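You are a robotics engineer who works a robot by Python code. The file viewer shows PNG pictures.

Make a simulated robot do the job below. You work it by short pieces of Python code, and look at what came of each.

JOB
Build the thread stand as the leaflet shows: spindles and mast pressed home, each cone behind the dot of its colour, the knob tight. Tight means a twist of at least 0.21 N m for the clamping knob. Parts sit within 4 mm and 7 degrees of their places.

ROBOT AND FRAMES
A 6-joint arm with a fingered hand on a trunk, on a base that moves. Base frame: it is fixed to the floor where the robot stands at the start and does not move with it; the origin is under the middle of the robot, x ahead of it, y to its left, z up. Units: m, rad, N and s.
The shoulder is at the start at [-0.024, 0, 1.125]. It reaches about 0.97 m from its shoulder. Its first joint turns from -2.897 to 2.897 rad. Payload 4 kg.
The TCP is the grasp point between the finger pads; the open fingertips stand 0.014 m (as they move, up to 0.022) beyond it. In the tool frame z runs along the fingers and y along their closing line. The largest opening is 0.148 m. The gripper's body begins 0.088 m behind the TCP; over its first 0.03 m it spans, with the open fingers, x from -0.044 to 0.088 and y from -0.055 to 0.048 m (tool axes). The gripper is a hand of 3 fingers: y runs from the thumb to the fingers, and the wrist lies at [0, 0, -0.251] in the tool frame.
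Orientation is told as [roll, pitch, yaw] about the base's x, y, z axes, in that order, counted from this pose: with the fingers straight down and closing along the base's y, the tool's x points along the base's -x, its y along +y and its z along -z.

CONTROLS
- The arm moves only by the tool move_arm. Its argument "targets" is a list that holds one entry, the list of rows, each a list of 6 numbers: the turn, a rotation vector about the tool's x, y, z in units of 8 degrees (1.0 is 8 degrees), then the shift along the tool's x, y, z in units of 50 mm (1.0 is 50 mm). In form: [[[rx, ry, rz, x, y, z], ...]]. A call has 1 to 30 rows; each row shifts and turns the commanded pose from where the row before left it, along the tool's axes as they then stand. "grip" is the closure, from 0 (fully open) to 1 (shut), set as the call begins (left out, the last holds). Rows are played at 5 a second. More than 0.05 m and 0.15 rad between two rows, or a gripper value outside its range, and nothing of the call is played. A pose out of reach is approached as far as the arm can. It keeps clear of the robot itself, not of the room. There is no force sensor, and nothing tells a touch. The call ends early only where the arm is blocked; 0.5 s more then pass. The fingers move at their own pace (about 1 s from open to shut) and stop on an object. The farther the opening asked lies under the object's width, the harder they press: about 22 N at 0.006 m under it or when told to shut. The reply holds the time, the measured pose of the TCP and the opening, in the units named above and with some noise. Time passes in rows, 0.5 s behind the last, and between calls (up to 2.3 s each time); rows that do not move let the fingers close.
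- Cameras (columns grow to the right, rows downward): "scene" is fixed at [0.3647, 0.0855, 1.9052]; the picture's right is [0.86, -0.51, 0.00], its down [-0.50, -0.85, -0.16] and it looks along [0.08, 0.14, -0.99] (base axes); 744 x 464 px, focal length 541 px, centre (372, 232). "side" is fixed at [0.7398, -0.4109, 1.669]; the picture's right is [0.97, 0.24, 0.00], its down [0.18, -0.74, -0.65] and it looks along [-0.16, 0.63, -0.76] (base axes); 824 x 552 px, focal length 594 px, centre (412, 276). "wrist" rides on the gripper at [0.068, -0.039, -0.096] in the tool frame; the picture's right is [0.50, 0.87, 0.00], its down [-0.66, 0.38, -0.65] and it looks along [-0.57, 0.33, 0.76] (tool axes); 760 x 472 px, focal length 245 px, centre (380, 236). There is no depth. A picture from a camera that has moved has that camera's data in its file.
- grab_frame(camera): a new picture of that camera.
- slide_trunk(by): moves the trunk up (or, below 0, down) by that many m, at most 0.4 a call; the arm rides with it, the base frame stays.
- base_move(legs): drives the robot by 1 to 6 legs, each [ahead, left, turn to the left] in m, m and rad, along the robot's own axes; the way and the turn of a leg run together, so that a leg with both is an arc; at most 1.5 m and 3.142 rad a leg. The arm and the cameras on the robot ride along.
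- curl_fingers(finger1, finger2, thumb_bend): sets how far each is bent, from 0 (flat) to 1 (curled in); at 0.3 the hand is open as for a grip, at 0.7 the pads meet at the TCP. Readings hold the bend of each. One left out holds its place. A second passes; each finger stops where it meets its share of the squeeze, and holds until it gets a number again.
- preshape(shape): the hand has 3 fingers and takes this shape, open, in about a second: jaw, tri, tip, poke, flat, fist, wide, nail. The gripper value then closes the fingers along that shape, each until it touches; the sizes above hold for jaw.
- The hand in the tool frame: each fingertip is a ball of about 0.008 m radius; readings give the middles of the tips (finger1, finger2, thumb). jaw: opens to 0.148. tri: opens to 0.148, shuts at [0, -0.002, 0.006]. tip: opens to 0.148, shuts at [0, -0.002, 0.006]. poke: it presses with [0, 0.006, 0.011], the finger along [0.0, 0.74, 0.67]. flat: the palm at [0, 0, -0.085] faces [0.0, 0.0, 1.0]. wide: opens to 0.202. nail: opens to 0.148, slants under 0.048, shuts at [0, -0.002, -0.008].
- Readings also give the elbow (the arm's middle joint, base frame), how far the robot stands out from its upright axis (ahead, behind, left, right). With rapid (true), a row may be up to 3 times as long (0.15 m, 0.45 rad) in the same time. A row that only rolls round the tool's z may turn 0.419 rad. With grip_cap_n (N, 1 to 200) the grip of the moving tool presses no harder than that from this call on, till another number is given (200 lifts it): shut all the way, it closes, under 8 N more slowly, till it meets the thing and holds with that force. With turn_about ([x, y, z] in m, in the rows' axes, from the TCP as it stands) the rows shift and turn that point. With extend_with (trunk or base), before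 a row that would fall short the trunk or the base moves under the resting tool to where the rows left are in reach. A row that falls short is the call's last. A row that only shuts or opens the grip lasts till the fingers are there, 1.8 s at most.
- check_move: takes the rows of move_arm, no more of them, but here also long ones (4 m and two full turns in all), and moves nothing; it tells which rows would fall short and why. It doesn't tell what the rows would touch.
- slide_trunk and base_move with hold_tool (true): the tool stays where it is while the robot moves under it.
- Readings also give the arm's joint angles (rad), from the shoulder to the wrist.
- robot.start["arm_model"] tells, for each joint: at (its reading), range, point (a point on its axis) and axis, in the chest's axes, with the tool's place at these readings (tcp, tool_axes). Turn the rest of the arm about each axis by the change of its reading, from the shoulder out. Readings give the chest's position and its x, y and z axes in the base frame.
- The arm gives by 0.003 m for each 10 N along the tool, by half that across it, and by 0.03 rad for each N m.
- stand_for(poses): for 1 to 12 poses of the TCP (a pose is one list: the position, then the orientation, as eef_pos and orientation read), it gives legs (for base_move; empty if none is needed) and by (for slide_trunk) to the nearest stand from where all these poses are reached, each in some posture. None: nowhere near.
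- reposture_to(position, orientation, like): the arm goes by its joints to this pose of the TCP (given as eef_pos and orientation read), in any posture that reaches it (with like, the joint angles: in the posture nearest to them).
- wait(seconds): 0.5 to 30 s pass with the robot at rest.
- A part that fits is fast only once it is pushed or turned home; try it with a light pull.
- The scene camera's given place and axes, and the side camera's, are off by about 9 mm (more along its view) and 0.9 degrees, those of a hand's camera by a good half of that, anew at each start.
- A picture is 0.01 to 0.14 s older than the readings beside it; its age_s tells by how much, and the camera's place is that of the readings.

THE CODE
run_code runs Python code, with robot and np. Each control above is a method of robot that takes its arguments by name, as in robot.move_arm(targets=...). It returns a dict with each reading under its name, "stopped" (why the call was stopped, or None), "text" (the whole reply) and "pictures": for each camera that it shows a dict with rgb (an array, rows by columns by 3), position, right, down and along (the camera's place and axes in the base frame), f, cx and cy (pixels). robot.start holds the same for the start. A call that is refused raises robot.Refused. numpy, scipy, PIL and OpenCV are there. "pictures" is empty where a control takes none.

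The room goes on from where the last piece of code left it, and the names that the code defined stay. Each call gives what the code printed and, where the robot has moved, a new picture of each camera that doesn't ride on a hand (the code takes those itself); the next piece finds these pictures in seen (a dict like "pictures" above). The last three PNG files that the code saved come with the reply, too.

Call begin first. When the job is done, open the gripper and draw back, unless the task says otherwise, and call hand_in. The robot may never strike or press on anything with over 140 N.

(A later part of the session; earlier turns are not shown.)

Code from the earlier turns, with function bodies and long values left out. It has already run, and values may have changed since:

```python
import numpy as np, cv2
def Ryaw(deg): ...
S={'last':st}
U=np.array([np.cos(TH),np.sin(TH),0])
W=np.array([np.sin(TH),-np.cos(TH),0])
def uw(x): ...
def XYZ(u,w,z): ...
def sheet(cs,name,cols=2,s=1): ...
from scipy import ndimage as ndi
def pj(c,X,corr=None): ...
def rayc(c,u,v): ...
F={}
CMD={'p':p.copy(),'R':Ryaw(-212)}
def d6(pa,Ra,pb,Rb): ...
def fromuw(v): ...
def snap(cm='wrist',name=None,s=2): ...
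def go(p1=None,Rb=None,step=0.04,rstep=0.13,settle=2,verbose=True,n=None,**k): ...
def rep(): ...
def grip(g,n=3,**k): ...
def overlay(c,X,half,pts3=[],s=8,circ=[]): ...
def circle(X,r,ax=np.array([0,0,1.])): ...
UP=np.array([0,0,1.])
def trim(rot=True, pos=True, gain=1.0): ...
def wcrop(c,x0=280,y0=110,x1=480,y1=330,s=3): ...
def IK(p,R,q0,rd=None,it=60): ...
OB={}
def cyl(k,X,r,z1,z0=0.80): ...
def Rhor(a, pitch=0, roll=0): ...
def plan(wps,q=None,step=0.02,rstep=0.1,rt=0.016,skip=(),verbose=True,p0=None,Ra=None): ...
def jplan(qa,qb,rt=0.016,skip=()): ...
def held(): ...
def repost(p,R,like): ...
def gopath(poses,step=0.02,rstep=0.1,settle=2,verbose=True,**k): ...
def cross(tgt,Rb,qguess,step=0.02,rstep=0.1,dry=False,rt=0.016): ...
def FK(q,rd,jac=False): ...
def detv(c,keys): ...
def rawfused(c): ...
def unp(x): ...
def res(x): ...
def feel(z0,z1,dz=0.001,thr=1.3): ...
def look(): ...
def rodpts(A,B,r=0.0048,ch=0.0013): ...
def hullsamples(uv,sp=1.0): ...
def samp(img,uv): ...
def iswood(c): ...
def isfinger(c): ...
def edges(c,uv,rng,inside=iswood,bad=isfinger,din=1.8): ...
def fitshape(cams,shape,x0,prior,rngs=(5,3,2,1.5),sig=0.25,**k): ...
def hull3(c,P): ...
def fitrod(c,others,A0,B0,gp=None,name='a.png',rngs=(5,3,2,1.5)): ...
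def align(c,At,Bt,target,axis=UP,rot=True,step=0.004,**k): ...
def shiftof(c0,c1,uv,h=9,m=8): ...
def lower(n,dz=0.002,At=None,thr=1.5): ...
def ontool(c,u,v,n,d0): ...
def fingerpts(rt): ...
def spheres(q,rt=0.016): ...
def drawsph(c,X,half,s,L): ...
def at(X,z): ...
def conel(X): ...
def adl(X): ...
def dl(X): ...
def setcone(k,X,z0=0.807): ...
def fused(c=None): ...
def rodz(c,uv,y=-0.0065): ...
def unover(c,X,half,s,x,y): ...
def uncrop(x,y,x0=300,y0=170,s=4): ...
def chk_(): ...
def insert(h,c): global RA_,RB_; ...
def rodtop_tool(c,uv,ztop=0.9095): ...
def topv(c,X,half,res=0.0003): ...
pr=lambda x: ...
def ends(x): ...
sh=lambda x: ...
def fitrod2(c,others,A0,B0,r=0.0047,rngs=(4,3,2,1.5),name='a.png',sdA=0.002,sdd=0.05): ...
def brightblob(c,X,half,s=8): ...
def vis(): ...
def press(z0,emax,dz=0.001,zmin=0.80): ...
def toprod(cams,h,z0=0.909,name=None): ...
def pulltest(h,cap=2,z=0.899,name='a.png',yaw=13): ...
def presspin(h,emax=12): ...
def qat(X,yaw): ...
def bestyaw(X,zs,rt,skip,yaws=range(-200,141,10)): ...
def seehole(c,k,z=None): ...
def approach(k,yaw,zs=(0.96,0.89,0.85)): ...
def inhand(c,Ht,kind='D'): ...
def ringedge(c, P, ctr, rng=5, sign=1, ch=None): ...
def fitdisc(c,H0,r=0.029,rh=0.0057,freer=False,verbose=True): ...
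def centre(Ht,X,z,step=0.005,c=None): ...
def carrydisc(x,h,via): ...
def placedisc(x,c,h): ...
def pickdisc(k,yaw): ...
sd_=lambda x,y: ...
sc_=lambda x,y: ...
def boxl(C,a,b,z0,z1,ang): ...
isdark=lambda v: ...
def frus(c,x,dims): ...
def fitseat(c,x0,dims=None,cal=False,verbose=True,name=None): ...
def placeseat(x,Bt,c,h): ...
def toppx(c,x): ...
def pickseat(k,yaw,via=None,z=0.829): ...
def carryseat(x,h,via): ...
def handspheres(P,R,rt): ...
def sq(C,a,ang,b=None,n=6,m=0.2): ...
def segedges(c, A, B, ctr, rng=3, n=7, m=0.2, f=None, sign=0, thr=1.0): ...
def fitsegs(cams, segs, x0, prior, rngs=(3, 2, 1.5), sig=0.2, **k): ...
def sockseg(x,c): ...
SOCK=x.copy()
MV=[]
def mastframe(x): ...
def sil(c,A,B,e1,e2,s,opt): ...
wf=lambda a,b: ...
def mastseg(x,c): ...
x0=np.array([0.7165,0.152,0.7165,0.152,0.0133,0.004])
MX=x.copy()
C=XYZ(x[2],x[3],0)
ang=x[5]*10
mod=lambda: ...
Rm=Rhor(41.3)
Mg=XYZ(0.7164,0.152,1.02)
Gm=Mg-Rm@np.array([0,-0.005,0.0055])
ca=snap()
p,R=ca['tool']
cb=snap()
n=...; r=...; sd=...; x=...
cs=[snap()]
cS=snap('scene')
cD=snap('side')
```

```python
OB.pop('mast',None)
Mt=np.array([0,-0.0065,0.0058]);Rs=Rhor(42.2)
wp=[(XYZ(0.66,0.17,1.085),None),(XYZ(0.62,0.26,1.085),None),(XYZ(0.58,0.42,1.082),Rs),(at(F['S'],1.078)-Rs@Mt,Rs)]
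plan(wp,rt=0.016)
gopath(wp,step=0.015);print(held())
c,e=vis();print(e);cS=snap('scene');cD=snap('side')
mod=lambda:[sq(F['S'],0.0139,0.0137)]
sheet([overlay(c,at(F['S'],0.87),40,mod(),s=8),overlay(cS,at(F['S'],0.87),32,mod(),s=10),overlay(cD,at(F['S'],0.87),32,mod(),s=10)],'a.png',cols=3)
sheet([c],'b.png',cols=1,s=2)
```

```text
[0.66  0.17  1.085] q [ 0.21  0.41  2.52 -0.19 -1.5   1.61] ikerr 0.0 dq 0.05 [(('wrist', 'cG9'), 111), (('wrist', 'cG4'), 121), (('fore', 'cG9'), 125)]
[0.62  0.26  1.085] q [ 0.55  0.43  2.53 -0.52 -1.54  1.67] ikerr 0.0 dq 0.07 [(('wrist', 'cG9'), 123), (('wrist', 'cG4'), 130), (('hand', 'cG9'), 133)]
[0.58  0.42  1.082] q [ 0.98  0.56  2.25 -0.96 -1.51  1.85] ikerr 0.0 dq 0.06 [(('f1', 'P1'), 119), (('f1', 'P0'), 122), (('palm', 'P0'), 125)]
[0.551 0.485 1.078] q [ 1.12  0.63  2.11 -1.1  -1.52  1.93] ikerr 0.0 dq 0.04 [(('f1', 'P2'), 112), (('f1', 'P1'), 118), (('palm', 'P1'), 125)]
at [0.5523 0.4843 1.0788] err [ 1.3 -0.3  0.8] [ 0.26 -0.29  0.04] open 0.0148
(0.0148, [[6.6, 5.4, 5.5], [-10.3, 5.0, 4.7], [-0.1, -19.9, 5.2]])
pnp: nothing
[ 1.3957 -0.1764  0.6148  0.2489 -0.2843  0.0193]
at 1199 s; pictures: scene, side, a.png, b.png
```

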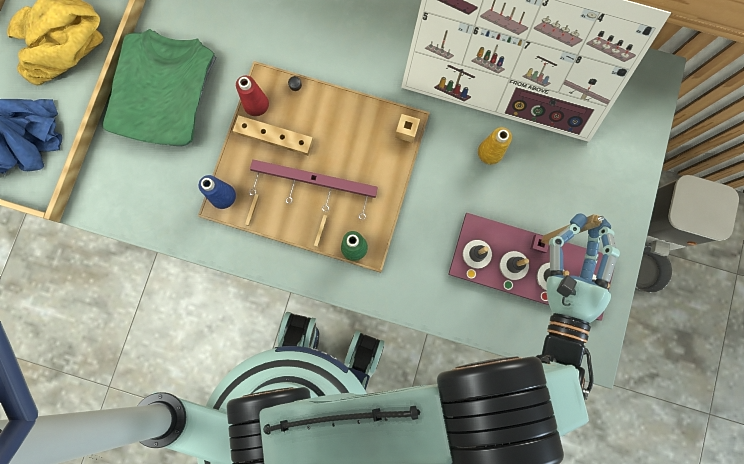

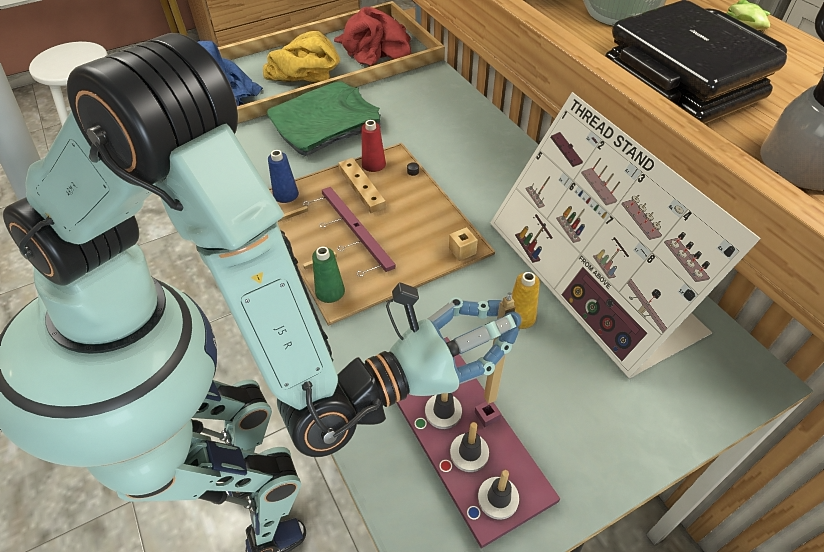

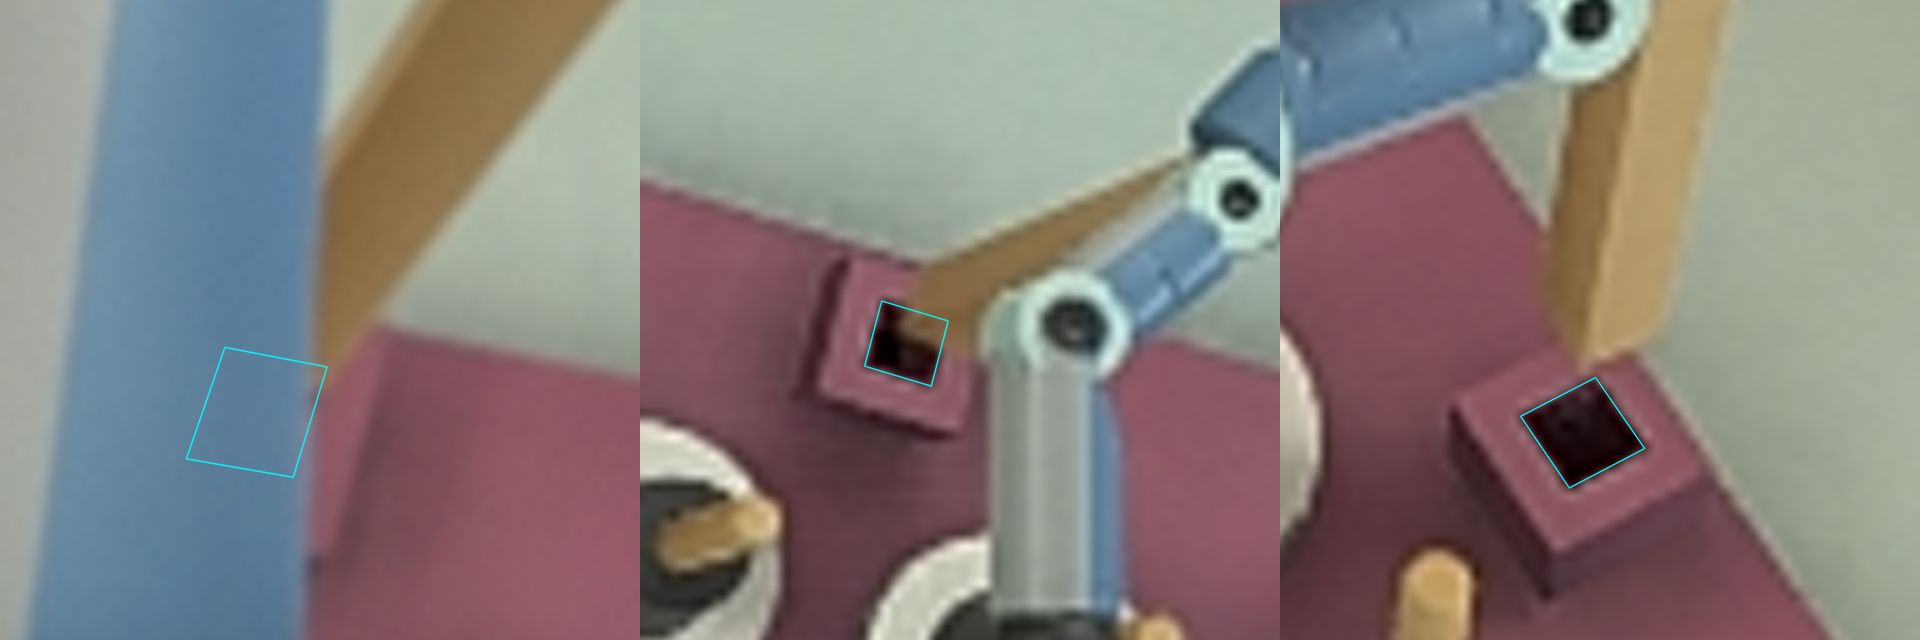

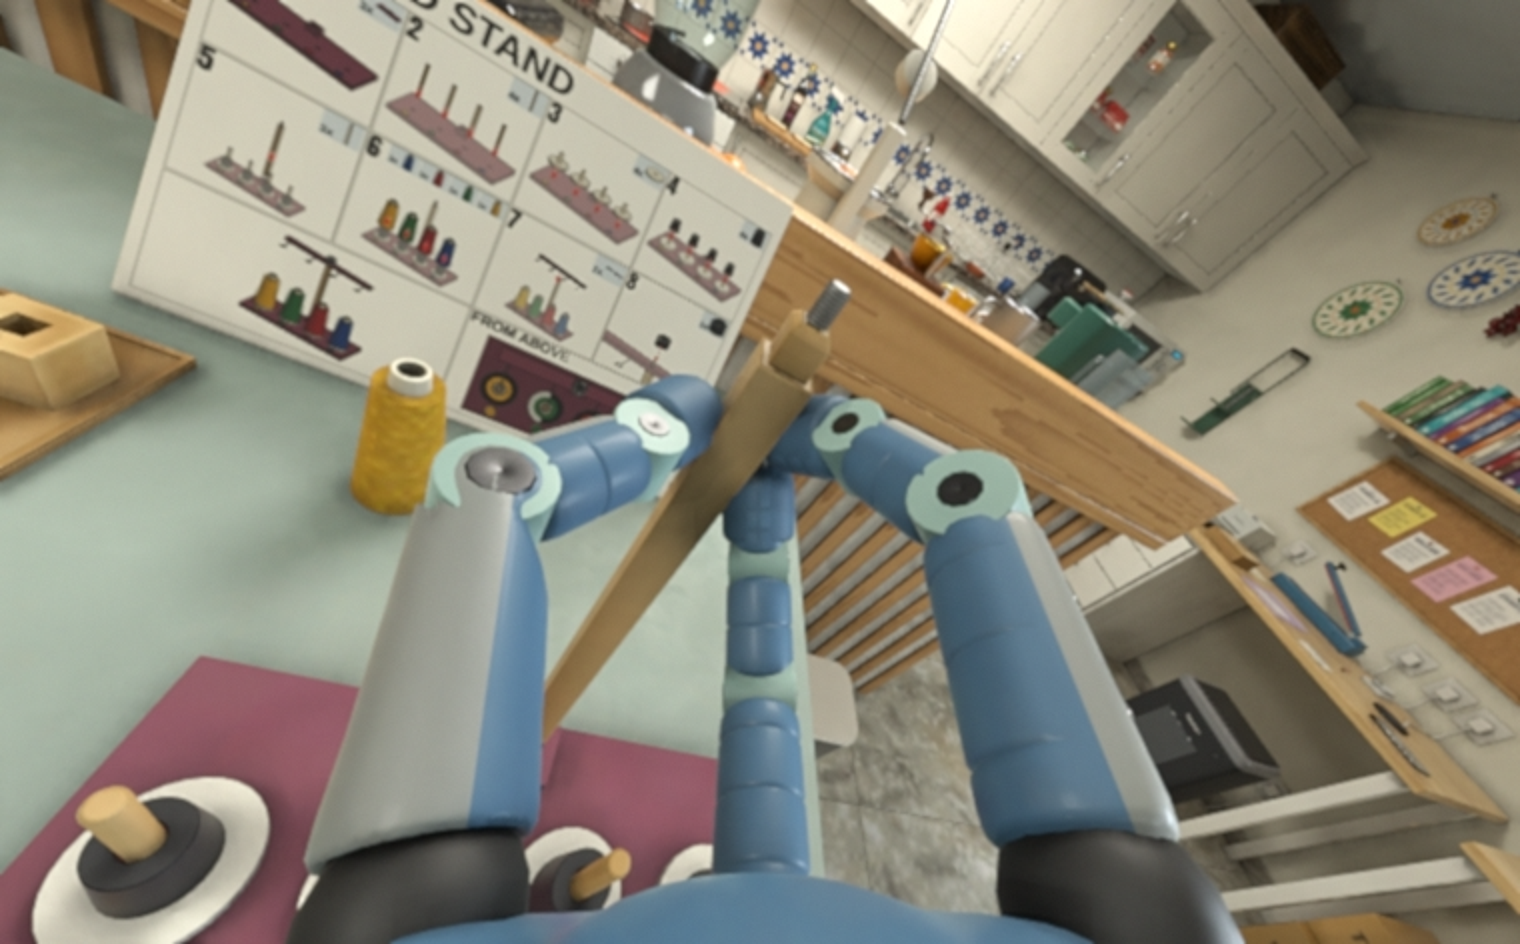

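```python
LM=0.24
def mframe(x):
    A=XYZ(x[0],x[1],x[2]);ez=UP+U*x[3]*10+W*x[4]*10;ez/=np.linalg.norm(ez);a=x[5]*10
    e1=U*np.cos(a)+W*np.sin(a);e1-=ez*(e1@ez);e1/=np.linalg.norm(e1);return A,A+ez*LM,e1,np.cross(ez,e1),ez
ww=lambda a,b:iswood(a) and iswood(b)
def mseg(x,c):
    A,B,e1,e2,ez=mframe(x);s=x[6];out=sil(c,A+ez*0.003,B,e1,e2,s,dict(n=40,m=0.015,f=wf))
    cam_=rayc(c,300,200)[0];v=cam_-(A+B)/2;s1,s2=np.sign(v@e1),np.sign(v@e2);k=s/2*(s1*e1+s2*e2)
    if c['cam']!='scene': out.append((A+ez*0.003+k,B+k,A+ez*0.1-k*3,dict(n=30,m=0.015,f=ww,thr=0.8)))
    if c['cam']!='wrist':
        h=s/2-0.0008
        for a,b,sg in((e1,e2,s1),(e2,e1,s2)): out.append((A+ez*0.0008+a*sg*h-b*h,A+ez*0.0008+a*sg*h+b*h,A+ez*0.03,dict(n=4,m=0.25,f=wf)))
    return out
def mdraw(x):
    A,B,e1,e2,ez=mframe(x);s=x[6];P=np.array([s/2*(a*e1+b*e2) for a,b in((1,1),(1,-1),(-1,-1),(-1,1),(1,1))])
    return [A+ez*0.002+P,B+P,A+P*(1-0.003/s)]+[np.array([A+ez*0.002+p_,B+p_]) for p_ in P[:4]]
def fitmast(cams,x0,name='a.png',rngs=(4,3,2,1.5)):
    x,sd,n,r=fitsegs(cams,mseg,x0,lambda x:list((x-x0)/[0.003,0.003,0.002,0.003,0.003,0.005,0.0002]),rngs=rngs)
    print('foot',np.round(x[:3],4),'off',np.round((x[:2]-SOCK[:2])*1000,2),'tilt',np.round(np.degrees(x[3:5]*10),2),'turn',round(np.degrees(x[5]*10-0.0137),2),'side',round(x[6]*1000,2),'sd',np.round(sd*1000,2),n,round(r,2))
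    if name:
        A,B,*_=mframe(x);mod=mdraw(x)+[sq(F['S'],0.0139,0.0137)]
        sheet([overlay(k_,B-UP*0.02 if k_['cam']=='wrist' else A+UP*0.01,64 if k_['cam']=='wrist' else 20,mod,s=5 if k_['cam']=='wrist' else 16) for k_ in cams],name,cols=3)
    return x
xm=fitmast([c,cS,cD],np.array([0.558,0.478,0.865,0,0,0.00137,0.0136]))
```

```text
foot [0.5589 0.4751 0.8629] off [ 2.   -3.11] tilt [-0.28  0.44] turn 4.3 side 13.64 sd [0.09 0.05 0.33 0.12 0.05 0.35 0.03] [65, 30, 46] 1.06
at 1199 s; pictures: a.png
```

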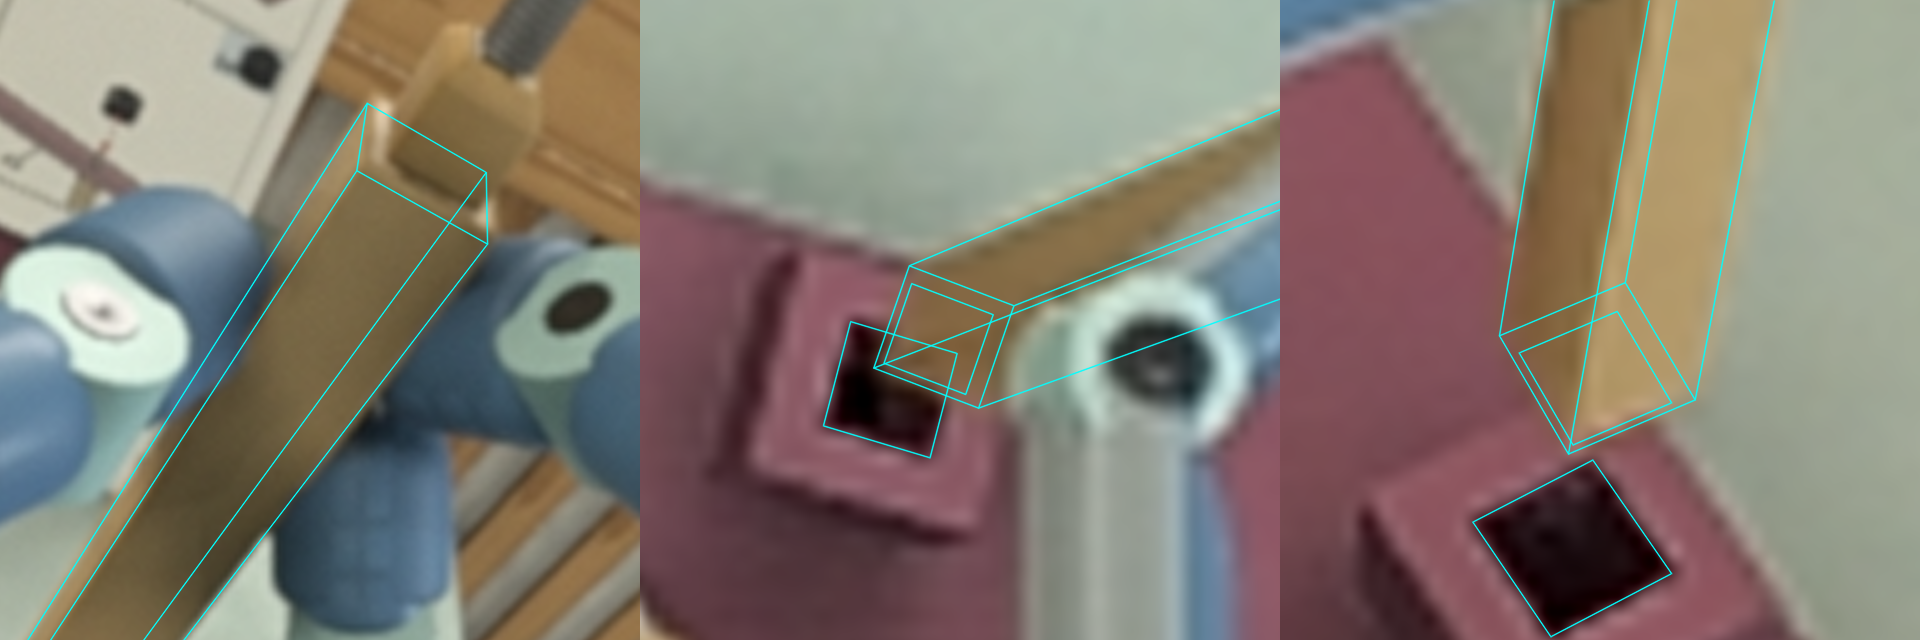

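```python
sheet([wcrop(k_,345,135,435,245,7) for k_ in (ca,cb,c)],'a.png',cols=3)
def prof(c,y,x0=340,x1=400): return np.round(c['rgb'][y,x0:x1].astype(float).sum(1)/3).astype(int)
x_ca=fitmast([ca],np.array([0.7173,0.1525,0.807,-0.0005,-0.0002,0.003,0.0136]),name=None)
```

```text
foot [0.7158 0.1508 0.807 ] off [ 158.82 -327.38] tilt [-0.17  0.06] turn 0.76 side 13.67 sd [1.52 0.57 2.   0.54 0.2  0.32 0.18] [71] 1.37
at 1199 s; pictures: a.png
```

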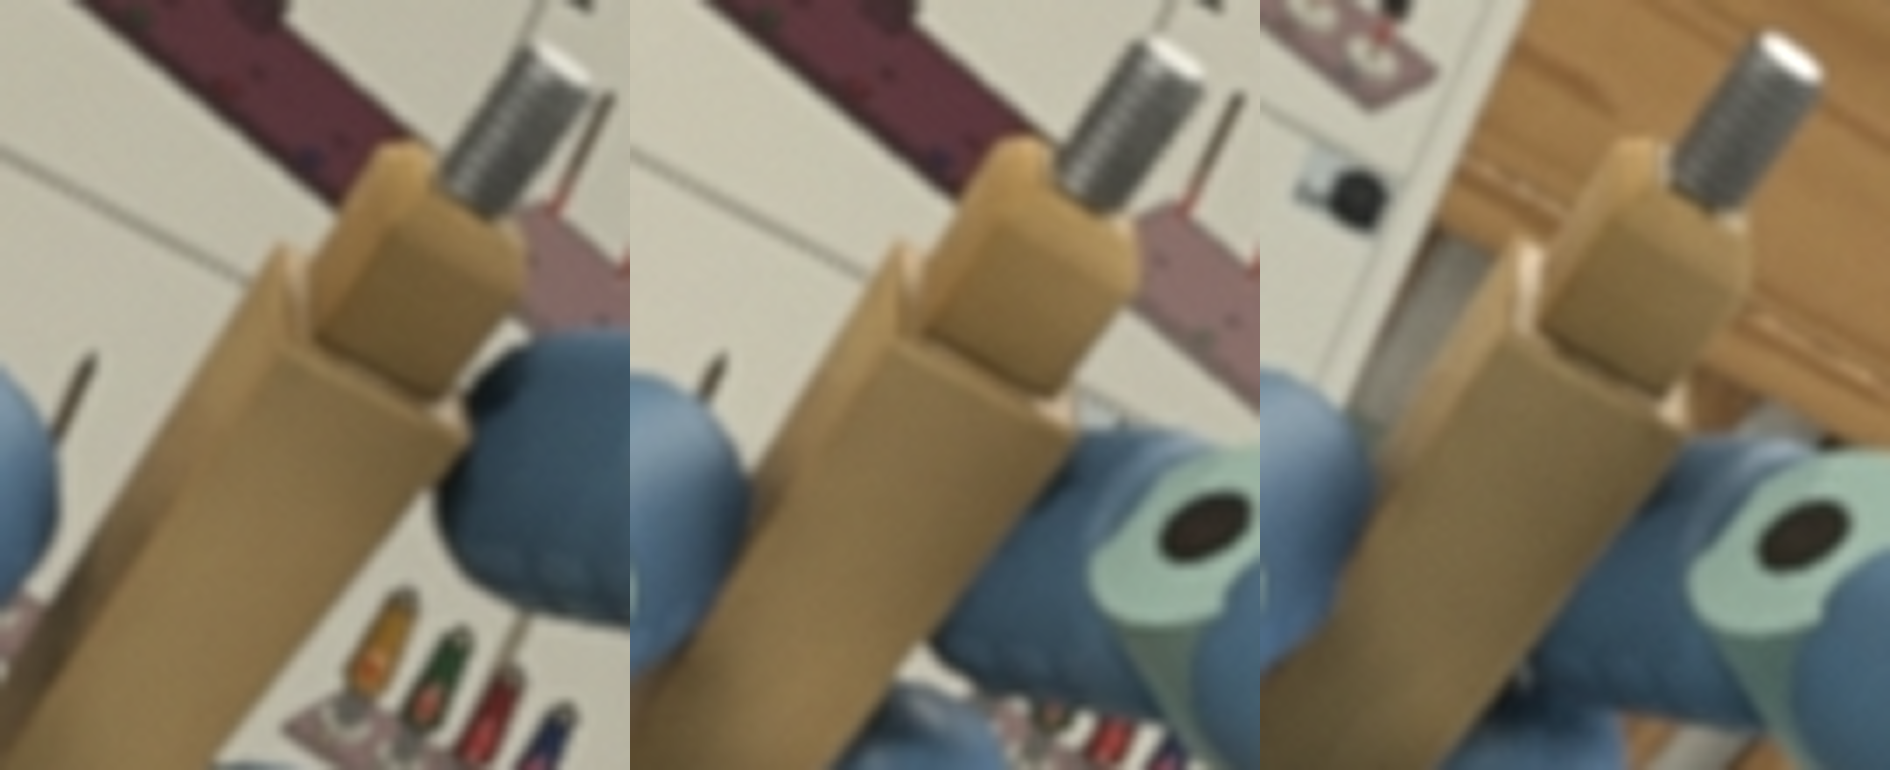

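```python
def xform(A,Ra,A1,Rb,**k):
    D=Rb@Ra.T;return go(A1+D@(CMD['p']-A),D@CMD['R'],**k)
def mastto(x,z,rot=True,**k):
    A,B,e1,e2,ez=mframe(x);xt=np.r_[SOCK[:2],z,0,0,0.00137,x[6]] if rot else np.r_[SOCK[:2],z,x[3:]];A1,_,f1,f2,fz=mframe(xt)
    xform(A,np.c_[e1,e2,ez],A1,np.c_[f1,f2,fz],step=0.005,rstep=0.02,settle=3,**k);return xt
xt=mastto(xm,0.848);xm=fitmast([snap(),snap('scene'),snap('side')],xt,rngs=(3,2,1.5),name=None)
xt=mastto(xm,0.840);xm=fitmast([snap(),snap('scene'),snap('side')],xt,rngs=(3,2,1.5))
```

```text
at [0.5513 0.4864 1.063 ] err [ 0.6 -0.1 -0.2] [ 0.12 -0.28  0.08] open 0.0148
foot [0.5556 0.4784 0.847 ] off [-1.3   0.19] tilt [0.13 0.05] turn 0.31 side 13.75 sd [0.09 0.05 0.37 0.12 0.04 0.34 0.04] [59, 35, 42] 1.26
at [0.5525 0.4859 1.0564] err [ 0.9 -0.2  0.2] [ 0.21 -0.34 -0.23] open 0.0148
foot [0.5568 0.4781 0.8403] off [-0.18 -0.06] tilt [0.11 0.1 ] turn 0.5 side 13.74 sd [0.09 0.05 0.32 0.12 0.04 0.35 0.04] [59, 33, 44] 1.27
at 1201 s; pictures: scene, side, a.png
```

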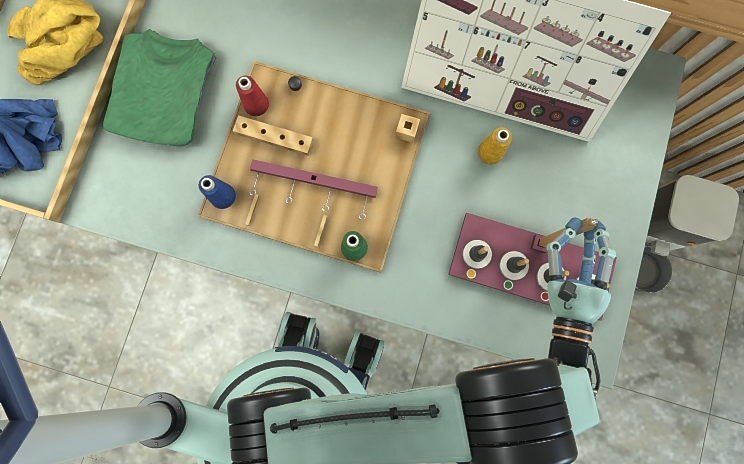

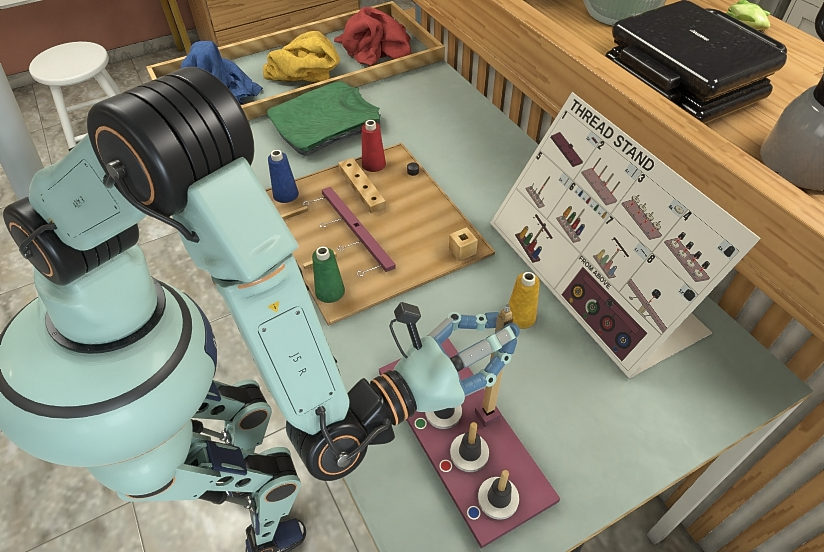

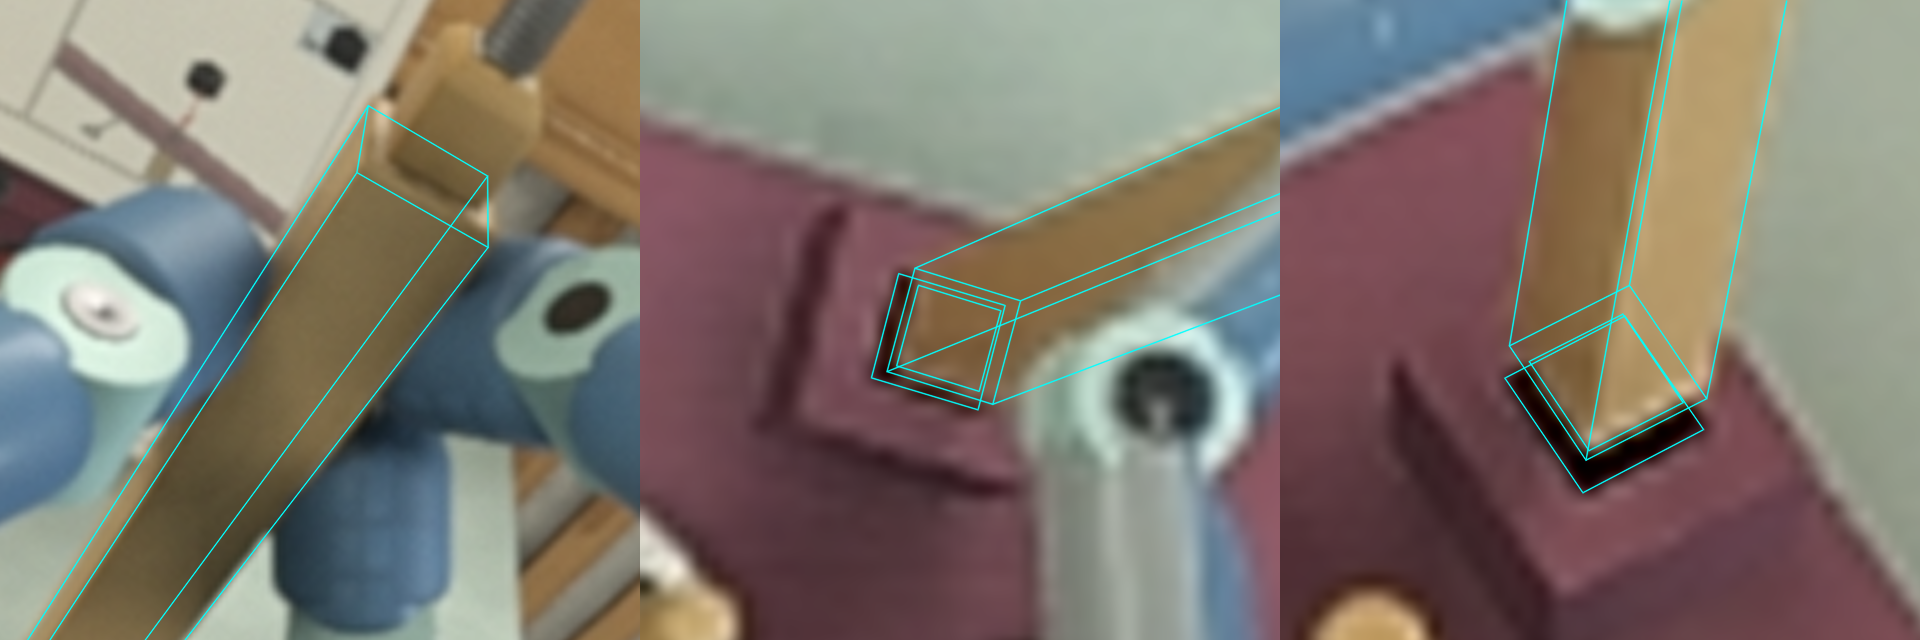

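```python
def studpx(c):
    g=c['rgb'][125:165,400:440].astype(float).min(-1);w=np.clip(g-0.85*g.max(),0,None);w[:,:]=ndi.gaussian_filter(w,0.01)
    lab,k=ndi.label(w>0);i=lab[np.unravel_index(g.argmax(),g.shape)];w=w*(lab==i);yy,xx=np.mgrid[125:165,400:440];return np.array([(xx*w).sum(),(yy*w).sum()])/w.sum()
def tmatch(c0,c1,box):
    x0,y0,x1,y1=box;a=cv2.cvtColor(c0['rgb'],cv2.COLOR_RGB2GRAY).astype(np.float32);b=cv2.cvtColor(c1['rgb'],cv2.COLOR_RGB2GRAY).astype(np.float32)
    m=12;r=cv2.matchTemplate(b[y0-m:y1+m,x0-m:x1+m],a[y0:y1,x0:x1],cv2.TM_CCOEFF_NORMED);j,i=np.unravel_index(r.argmax(),r.shape)
    f=lambda l,c_,r_:0.5*(l-r_)/(l-2*c_+r_)
    if not(0<i<2*m and 0<j<2*m): return np.array([99,99.])
    return np.array([i-m+f(*r[j,i-1:i+2]),j-m+f(*r[j-1:j+2,i])])
c0=snap();e0=d6(*c0['tool'],CMD['p'],CMD['R']);box=(386,168,408,192);cs=[c0]
for i in range(18):
    go(CMD['p']-UP*0.002,step=0.002,verbose=False,settle=1);c=snap();cs.append(c);sh=tmatch(c0,c,box);e=d6(*c['tool'],CMD['p'],CMD['R'])-e0
    print(round(0.8403-0.002*(i+1),4),np.round(e,1),np.round(sh,1),S['last']['opening'])
    if np.linalg.norm(sh)>2 or e[2]>1.8: break
cS=snap('scene');cD=snap('side')
sheet([wcrop(c0,330,125,450,245,4),wcrop(c,330,125,450,245,4),overlay(cD,F['S'],20,[],s=12),overlay(cS,F['S'],20,[],s=12)],'a.png',cols=4)
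```

```text
0.8383 [-0.6 -0.6 -0.5  0.  -0.   0.1] [0.1 0. ] 0.0148
0.8363 [-0.1 -0.7 -0.   0.1 -0.1  0.1] [0.1 0. ] 0.0148
0.8343 [-0.1 -0.7 -0.5  0.1  0.   0. ] [0. 0.] 0.0148
0.8323 [-0.6  0.1 -0.1  0.  -0.   0. ] [0. 0.] 0.0148
0.8303 [-0.2 -0.3 -0.3  0.1 -0.   0. ] [-0.  0.] 0.0148
0.8283 [-0.2 -0.   0.1 -0.  -0.   0.1] [0. 0.] 0.0148
0.8263 [-0.3 -0.  -0.   0.  -0.1 -0. ] [-0.  0.] 0.0148
0.8243 [ 0.7 -0.3  0.1  0.  -0.1  0.1] [ 0.1 -0. ] 0.0148
0.8223 [ 0.1 -0.9 -0.1  0.1 -0.   0. ] [ 0.1 -0. ] 0.0148
0.8203 [-0.  -0.4  0.1 -0.  -0.   0.1] [ 0.1 -0. ] 0.0148
0.8183 [-1.3  0.5  0.5 -0.   0.   0. ] [0.  0.1] 0.0148
0.8163 [ 0.3 -0.3  0.4  0.   0.   0.1] [0. 0.] 0.0148
0.8143 [ 0.  -0.1 -0.2  0.  -0.   0.1] [0. 0.] 0.0148
0.8123 [ 0.2 -0.2  0.1 -0.  -0.   0.1] [0. 0.] 0.0148
0.8103 [ 0.1  0.1 -0.4 -0.  -0.   0. ] [ 0. -0.] 0.0148
0.8083 [ 0.3 -0.7  0.1 -0.  -0.   0.1] [0.1 0. ] 0.0148
0.8063 [-0.2 -0.9 -0.5  0.  -0.1  0.1] [0.1 0. ] 0.0148
0.8043 [ 0.5 -0.4 -0.6  0.   0.   0. ] [0.1 0. ] 0.0148
at 1211 s; pictures: scene, side, a.png
```

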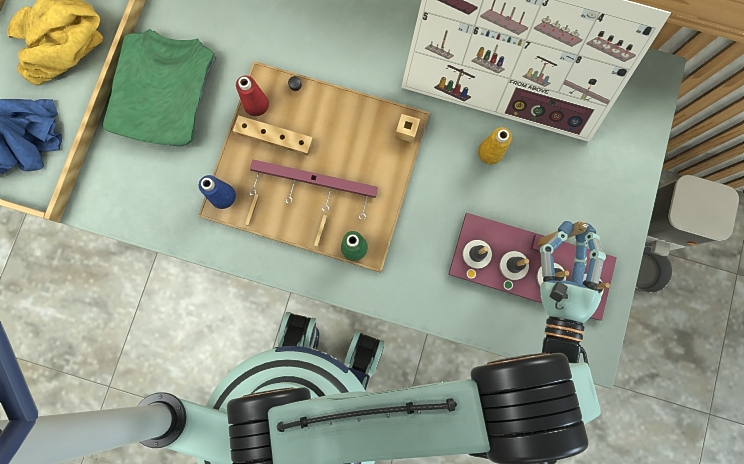

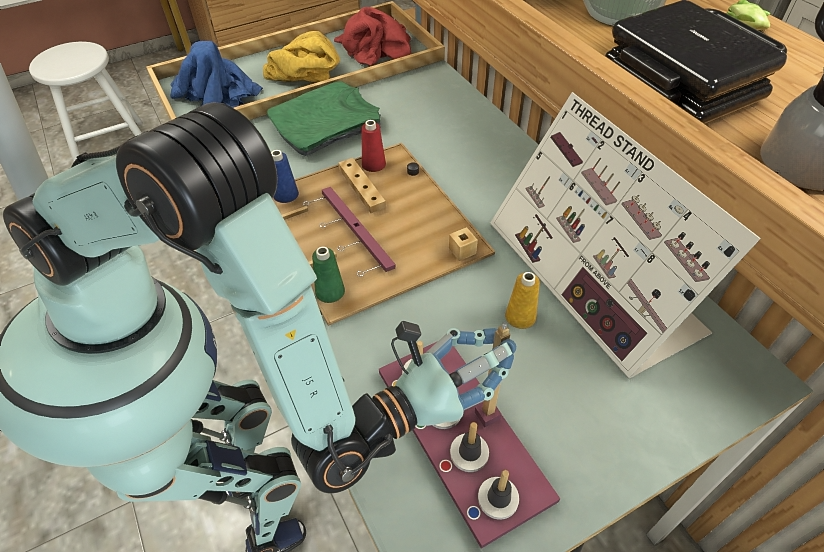

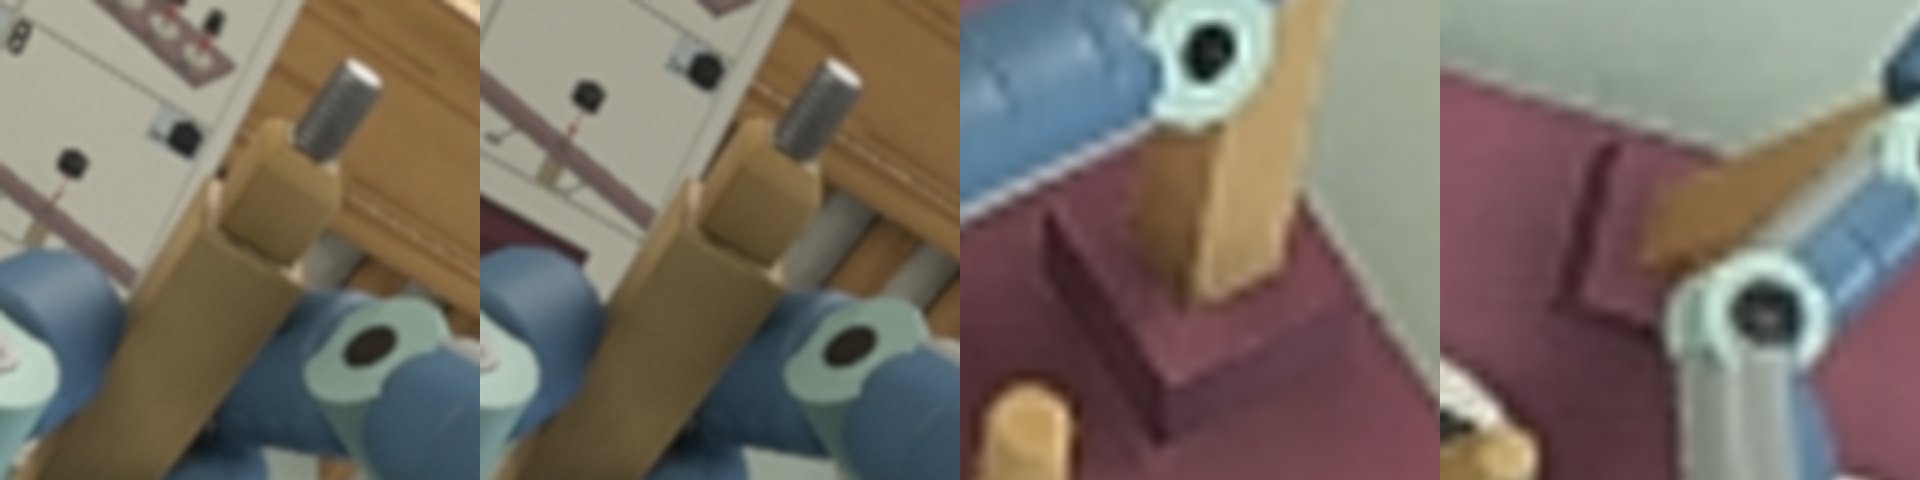

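```python
for i in range(7):
    go(CMD['p']-UP*0.001,step=0.002,verbose=False,settle=1);c=snap();sh=tmatch(c0,c,box);e=d6(*c['tool'],CMD['p'],CMD['R'])-e0
    print(round(0.8043-0.001*(i+1),4),np.round(e,1),np.round(sh,1),S['last']['opening'])
    if np.linalg.norm(sh)>1.5 or e[2]>1.8: break
print(uw(CMD['p']))
```

```text
0.8033 [ 0.4 -0.5  0.1  0.   0.   0. ] [ 0.2 -0.2] 0.0148
0.8023 [ 0.1 -0.5  1.5  0.   0.1  0. ] [ 0.5 -0.5] 0.0149
0.8013 [-0.4 -0.1  2.5  0.   0.2 -0. ] [ 0.6 -1.2] 0.0148
[0.5516 0.4862 1.0172]
at 1212 s; pictures: scene, side
```

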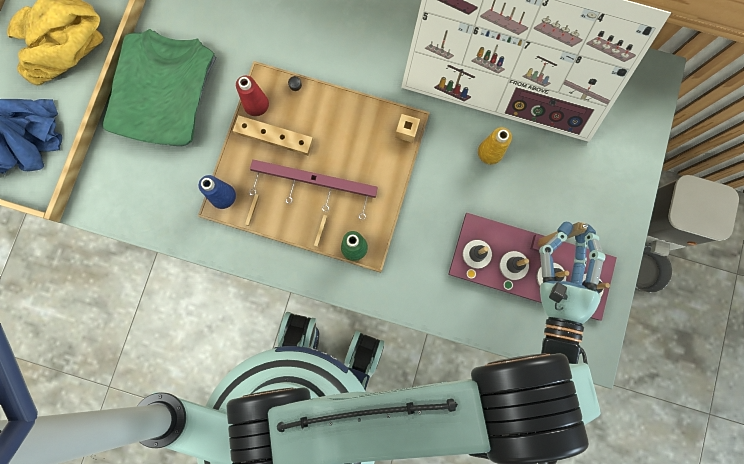

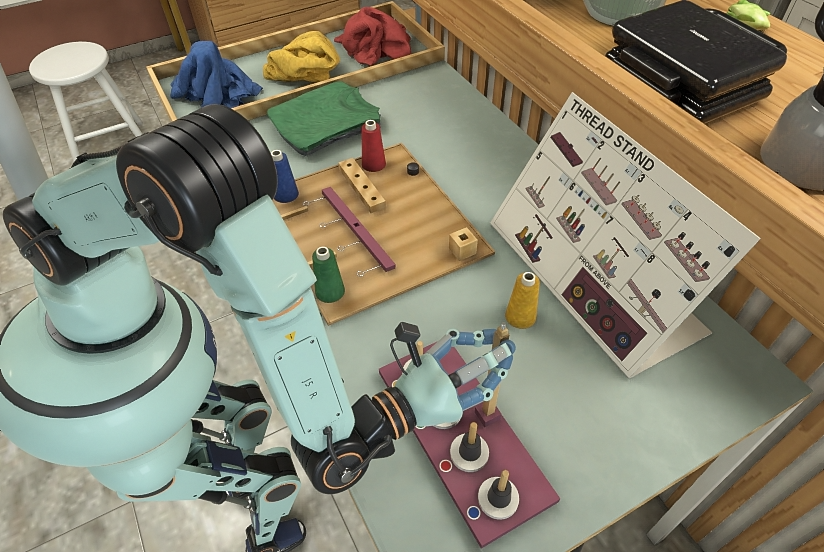

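```python
go(CMD['p']+UP*0.0025,step=0.002,verbose=False);grip(0.6,n=5)
go(CMD['p']-CMD['R'][:,2]*0.025,step=0.008,verbose=False);cM0=snap()
cyl('mast',F['S'],0.0098,1.067)
wp=[(at(CMD['p'],1.17),None),(XYZ(0.64,0.30,1.15),Rhor(40)),(XYZ(0.72,0.15,1.10),Rhor(38))]
q=plan(wp,rt=0.038)
qb,e=IK(XYZ(0.66,0.15,1.06),Ryaw(-139),[0.1,0.4,0,1.6,0,1.1,1.5]);print(qb,e);jplan(q,qb,rt=0.038)
gopath(wp[:1],step=0.02);cM1=snap()
gopath(wp[1:],step=0.03)
cS=snap('scene');cD=snap('side')
xm=fitmast([cM0,cS,cD],np.r_[SOCK[:2],0.805,0,0,0.00137,0.0137],rngs=(3,2,1.5))
```

```text
grip 0.6 open 0.0592 bend [0.54, 0.54, 0.54] tips [[32.0, 18.6, 5.9], [-33.0, 19.6, 5.8], [-0.2, -37.9, 6.6]]
[0.527 0.488 1.17 ] q [ 1.22  0.44  2.06 -1.27 -1.52  2.16] ikerr 0.0 dq 0.05 [(('f0', 'mast'), 19), (('f1', 'mast'), 20), (('f2', 'mast'), 22)]
[0.64 0.3  1.15] q [ 0.62  0.26  2.42 -0.59 -1.32  1.83] ikerr 0.0 dq 0.07 [(('f1', 'mast'), 46), (('palm', 'mast'), 95), (('f2', 'mast'), 100)]
[0.72 0.15 1.1 ] q [ 0.08  0.41  2.35  0.   -1.33  1.58] ikerr 0.0 dq 0.07 [(('wrist', 'cG9'), 126), (('wrist', 'cG4'), 136), (('fore', 'cG9'), 140)]
[0.094  0.3697 0.     1.546  0.0139 1.0941 1.5002] 4.012934527837826e-06
[[0.72, 0.15, 1.1], [0.754, 0.155, 1.057], [0.768, 0.158, 1.025], [0.763, 0.159, 1.006], [0.742, 0.158, 1.005], [0.706, 0.155, 1.022], [0.66, 0.15, 1.06]]
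[(('f1', 'mblk7'), 123), (('f0', 'leaflet'), 124), (('f1', 'mblk4'), 124), (('f1', 'mblk6'), 125)]
at [0.5273 0.4882 1.1694] err [ 0.6  0.3 -0.6] [ 0.25 -0.47 -0.22] open 0.0592
at [0.7205 0.1501 1.0997] err [ 0.5  0.1 -0.3] [ 0.02 -0.27  0.21] open 0.0588
foot [0.5571 0.4784 0.805 ] off [0.12 0.24] tilt [-0.01 -0.13] turn 0.85 side 13.67 sd [0.09 0.05 2.   0.06 0.03 0.41 0.03] [71, 71, 95] 1.49
at 1222 s; pictures: scene, side, a.png
```

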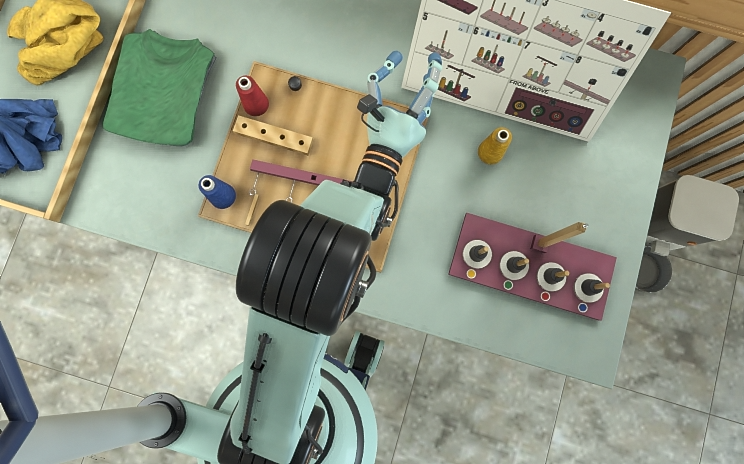

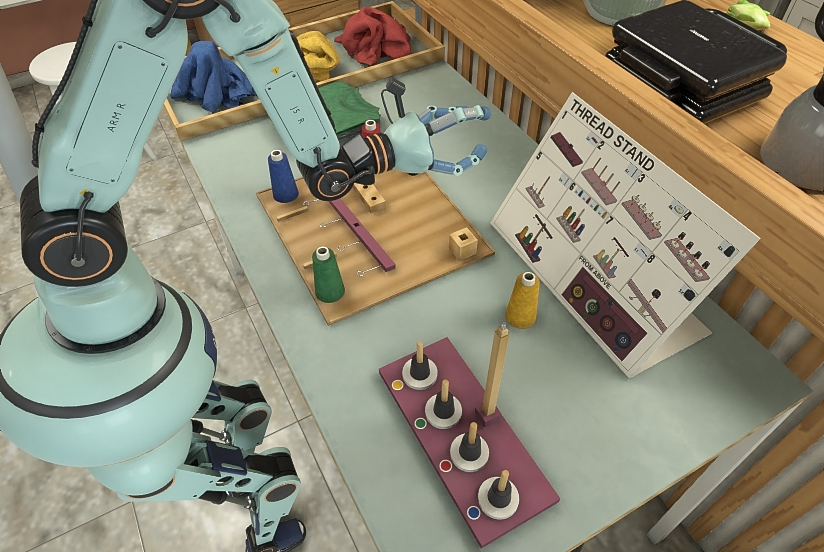

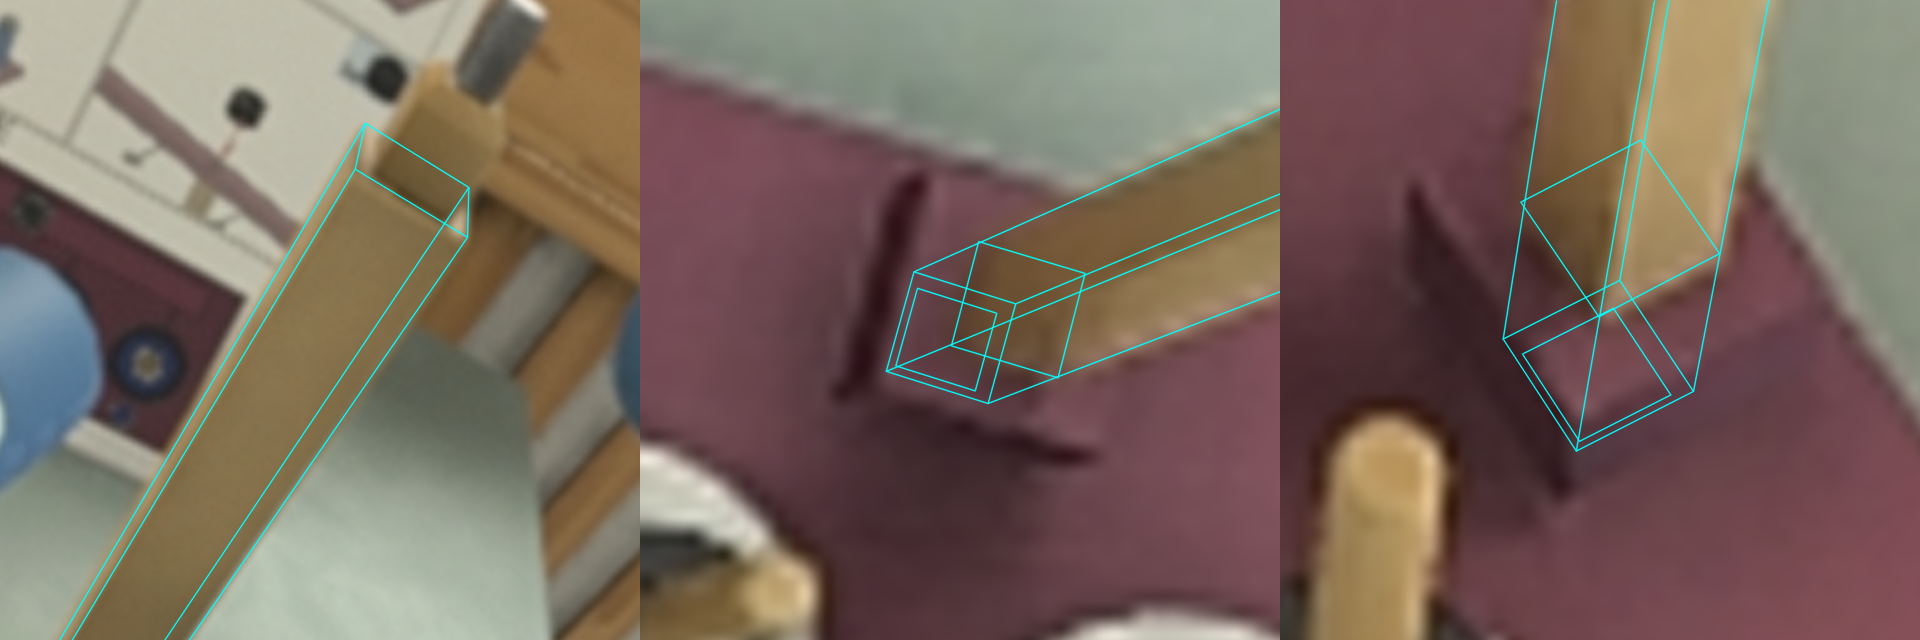

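```python
cross(XYZ(0.66,0.15,1.06),Ryaw(-139),[0.1,0.4,0,1.6,0,1.1,1.5],step=0.03,rstep=0.12,rt=0.038)
F['M']=XYZ(0.557,0.478,1.066)
wp=[(XYZ(0.60,0.20,1.10),Ryaw(-60)),(XYZ(0.57,0.32,1.12),Ryaw(13)),(at(F['M'],1.12),None),(at(F['M'],0.97),None)]
plan(wp,rt=0.055)
gopath(wp[:3],step=0.03,rstep=0.14,grip=0.37);trim(gain=0.7)
go(at(F['M'],1.03),Ryaw(13),step=0.015);c,e=vis();print(e);go(at(F['M'],0.99)-fromuw(e[:3])/1000,step=0.01);c,e=vis();print(e)
sheet([c],'a.png',cols=1,s=2)
```

```text
[[0.72, 0.15, 1.1], [0.754, 0.155, 1.057], [0.768, 0.158, 1.025], [0.763, 0.159, 1.006], [0.741, 0.158, 1.005], [0.706, 0.155, 1.023], [0.66, 0.15, 1.06]]
[(('f1', 'mblk7'), 124), (('f0', 'leaflet'), 124), (('f1', 'mblk4'), 124), (('f1', 'mblk6'), 125)]
at [0.7668 0.1585 1.0112] err [-0.1 -0.1 -1. ] [ 0.02 -0.24  0.13] open 0.0588
[0.084, 0.393, 0.0, 2.005, 0.0, -0.276, 1.552]
at [0.7418 0.1581 1.0046] err [-0.3  0.7 -0.3] [ 0.02 -0.07 -0.14] open 0.0588
[0.086, 0.384, 0.0, 1.817, -0.002, 0.281, 1.543]
at [0.6595 0.1496 1.0591] err [-0.5 -0.4 -0.9] [-0.13 -0.   -0.21] open 0.0588
[0.091, 0.367, 0.0, 1.552, 0.012, 1.091, 1.508]
[0.6 0.2 1.1] q [ 0.22  0.2   1.69  0.03  1.12 -0.01] ikerr 0.0 dq 0.11 [(('f2', 'cG9'), 196), (('f0', 'cY9'), 198), (('f0', 'cY4'), 199)]
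[0.57 0.32 1.12] q [ 0.49  0.23  1.61  0.07  1.19 -1.56] ikerr 0.0 dq 0.12 [(('f2', 'mast'), 104), (('f1', 'mast'), 161), (('palm', 'mast'), 178)]
[0.557 0.478 1.12 ] q [ 0.76  0.46  1.27  0.09  1.31 -1.83] ikerr 0.0 dq 0.06 [(('f2', 'mast'), 42), (('f1', 'mast'), 58), (('f0', 'mast'), 58)]
[0.557 0.478 0.97 ] q [ 0.73  0.6   1.48  0.11  0.96 -1.84] ikerr 0.0 dq 0.05 [(('palm', 'mast'), -19), (('hand', 'mast'), -14), (('f2', 'mast'), 13)]
at [0.5566 0.4781 1.1204] err [-0.4  0.1  0.4] [ 0.11 -0.08 -0.21] open 0.0929
at [0.5574 0.4788 1.0286] err [ 0.4  0.8 -1.4] [-0.08 -0.09  0.16] open 0.0929
pnp: nothing
[ 0.5935  1.0208 -0.928  -0.0961 -0.0735  0.1848]
at [0.5561 0.4782 0.9899] err [-0.3  1.3 -1. ] [-0.07 -0.08  0.15] open 0.0929
pnp: nothing
[ 0.2059  1.5374 -1.1575 -0.0926 -0.0705  0.1532]
at 1236 s; pictures: scene, side, a.png
```

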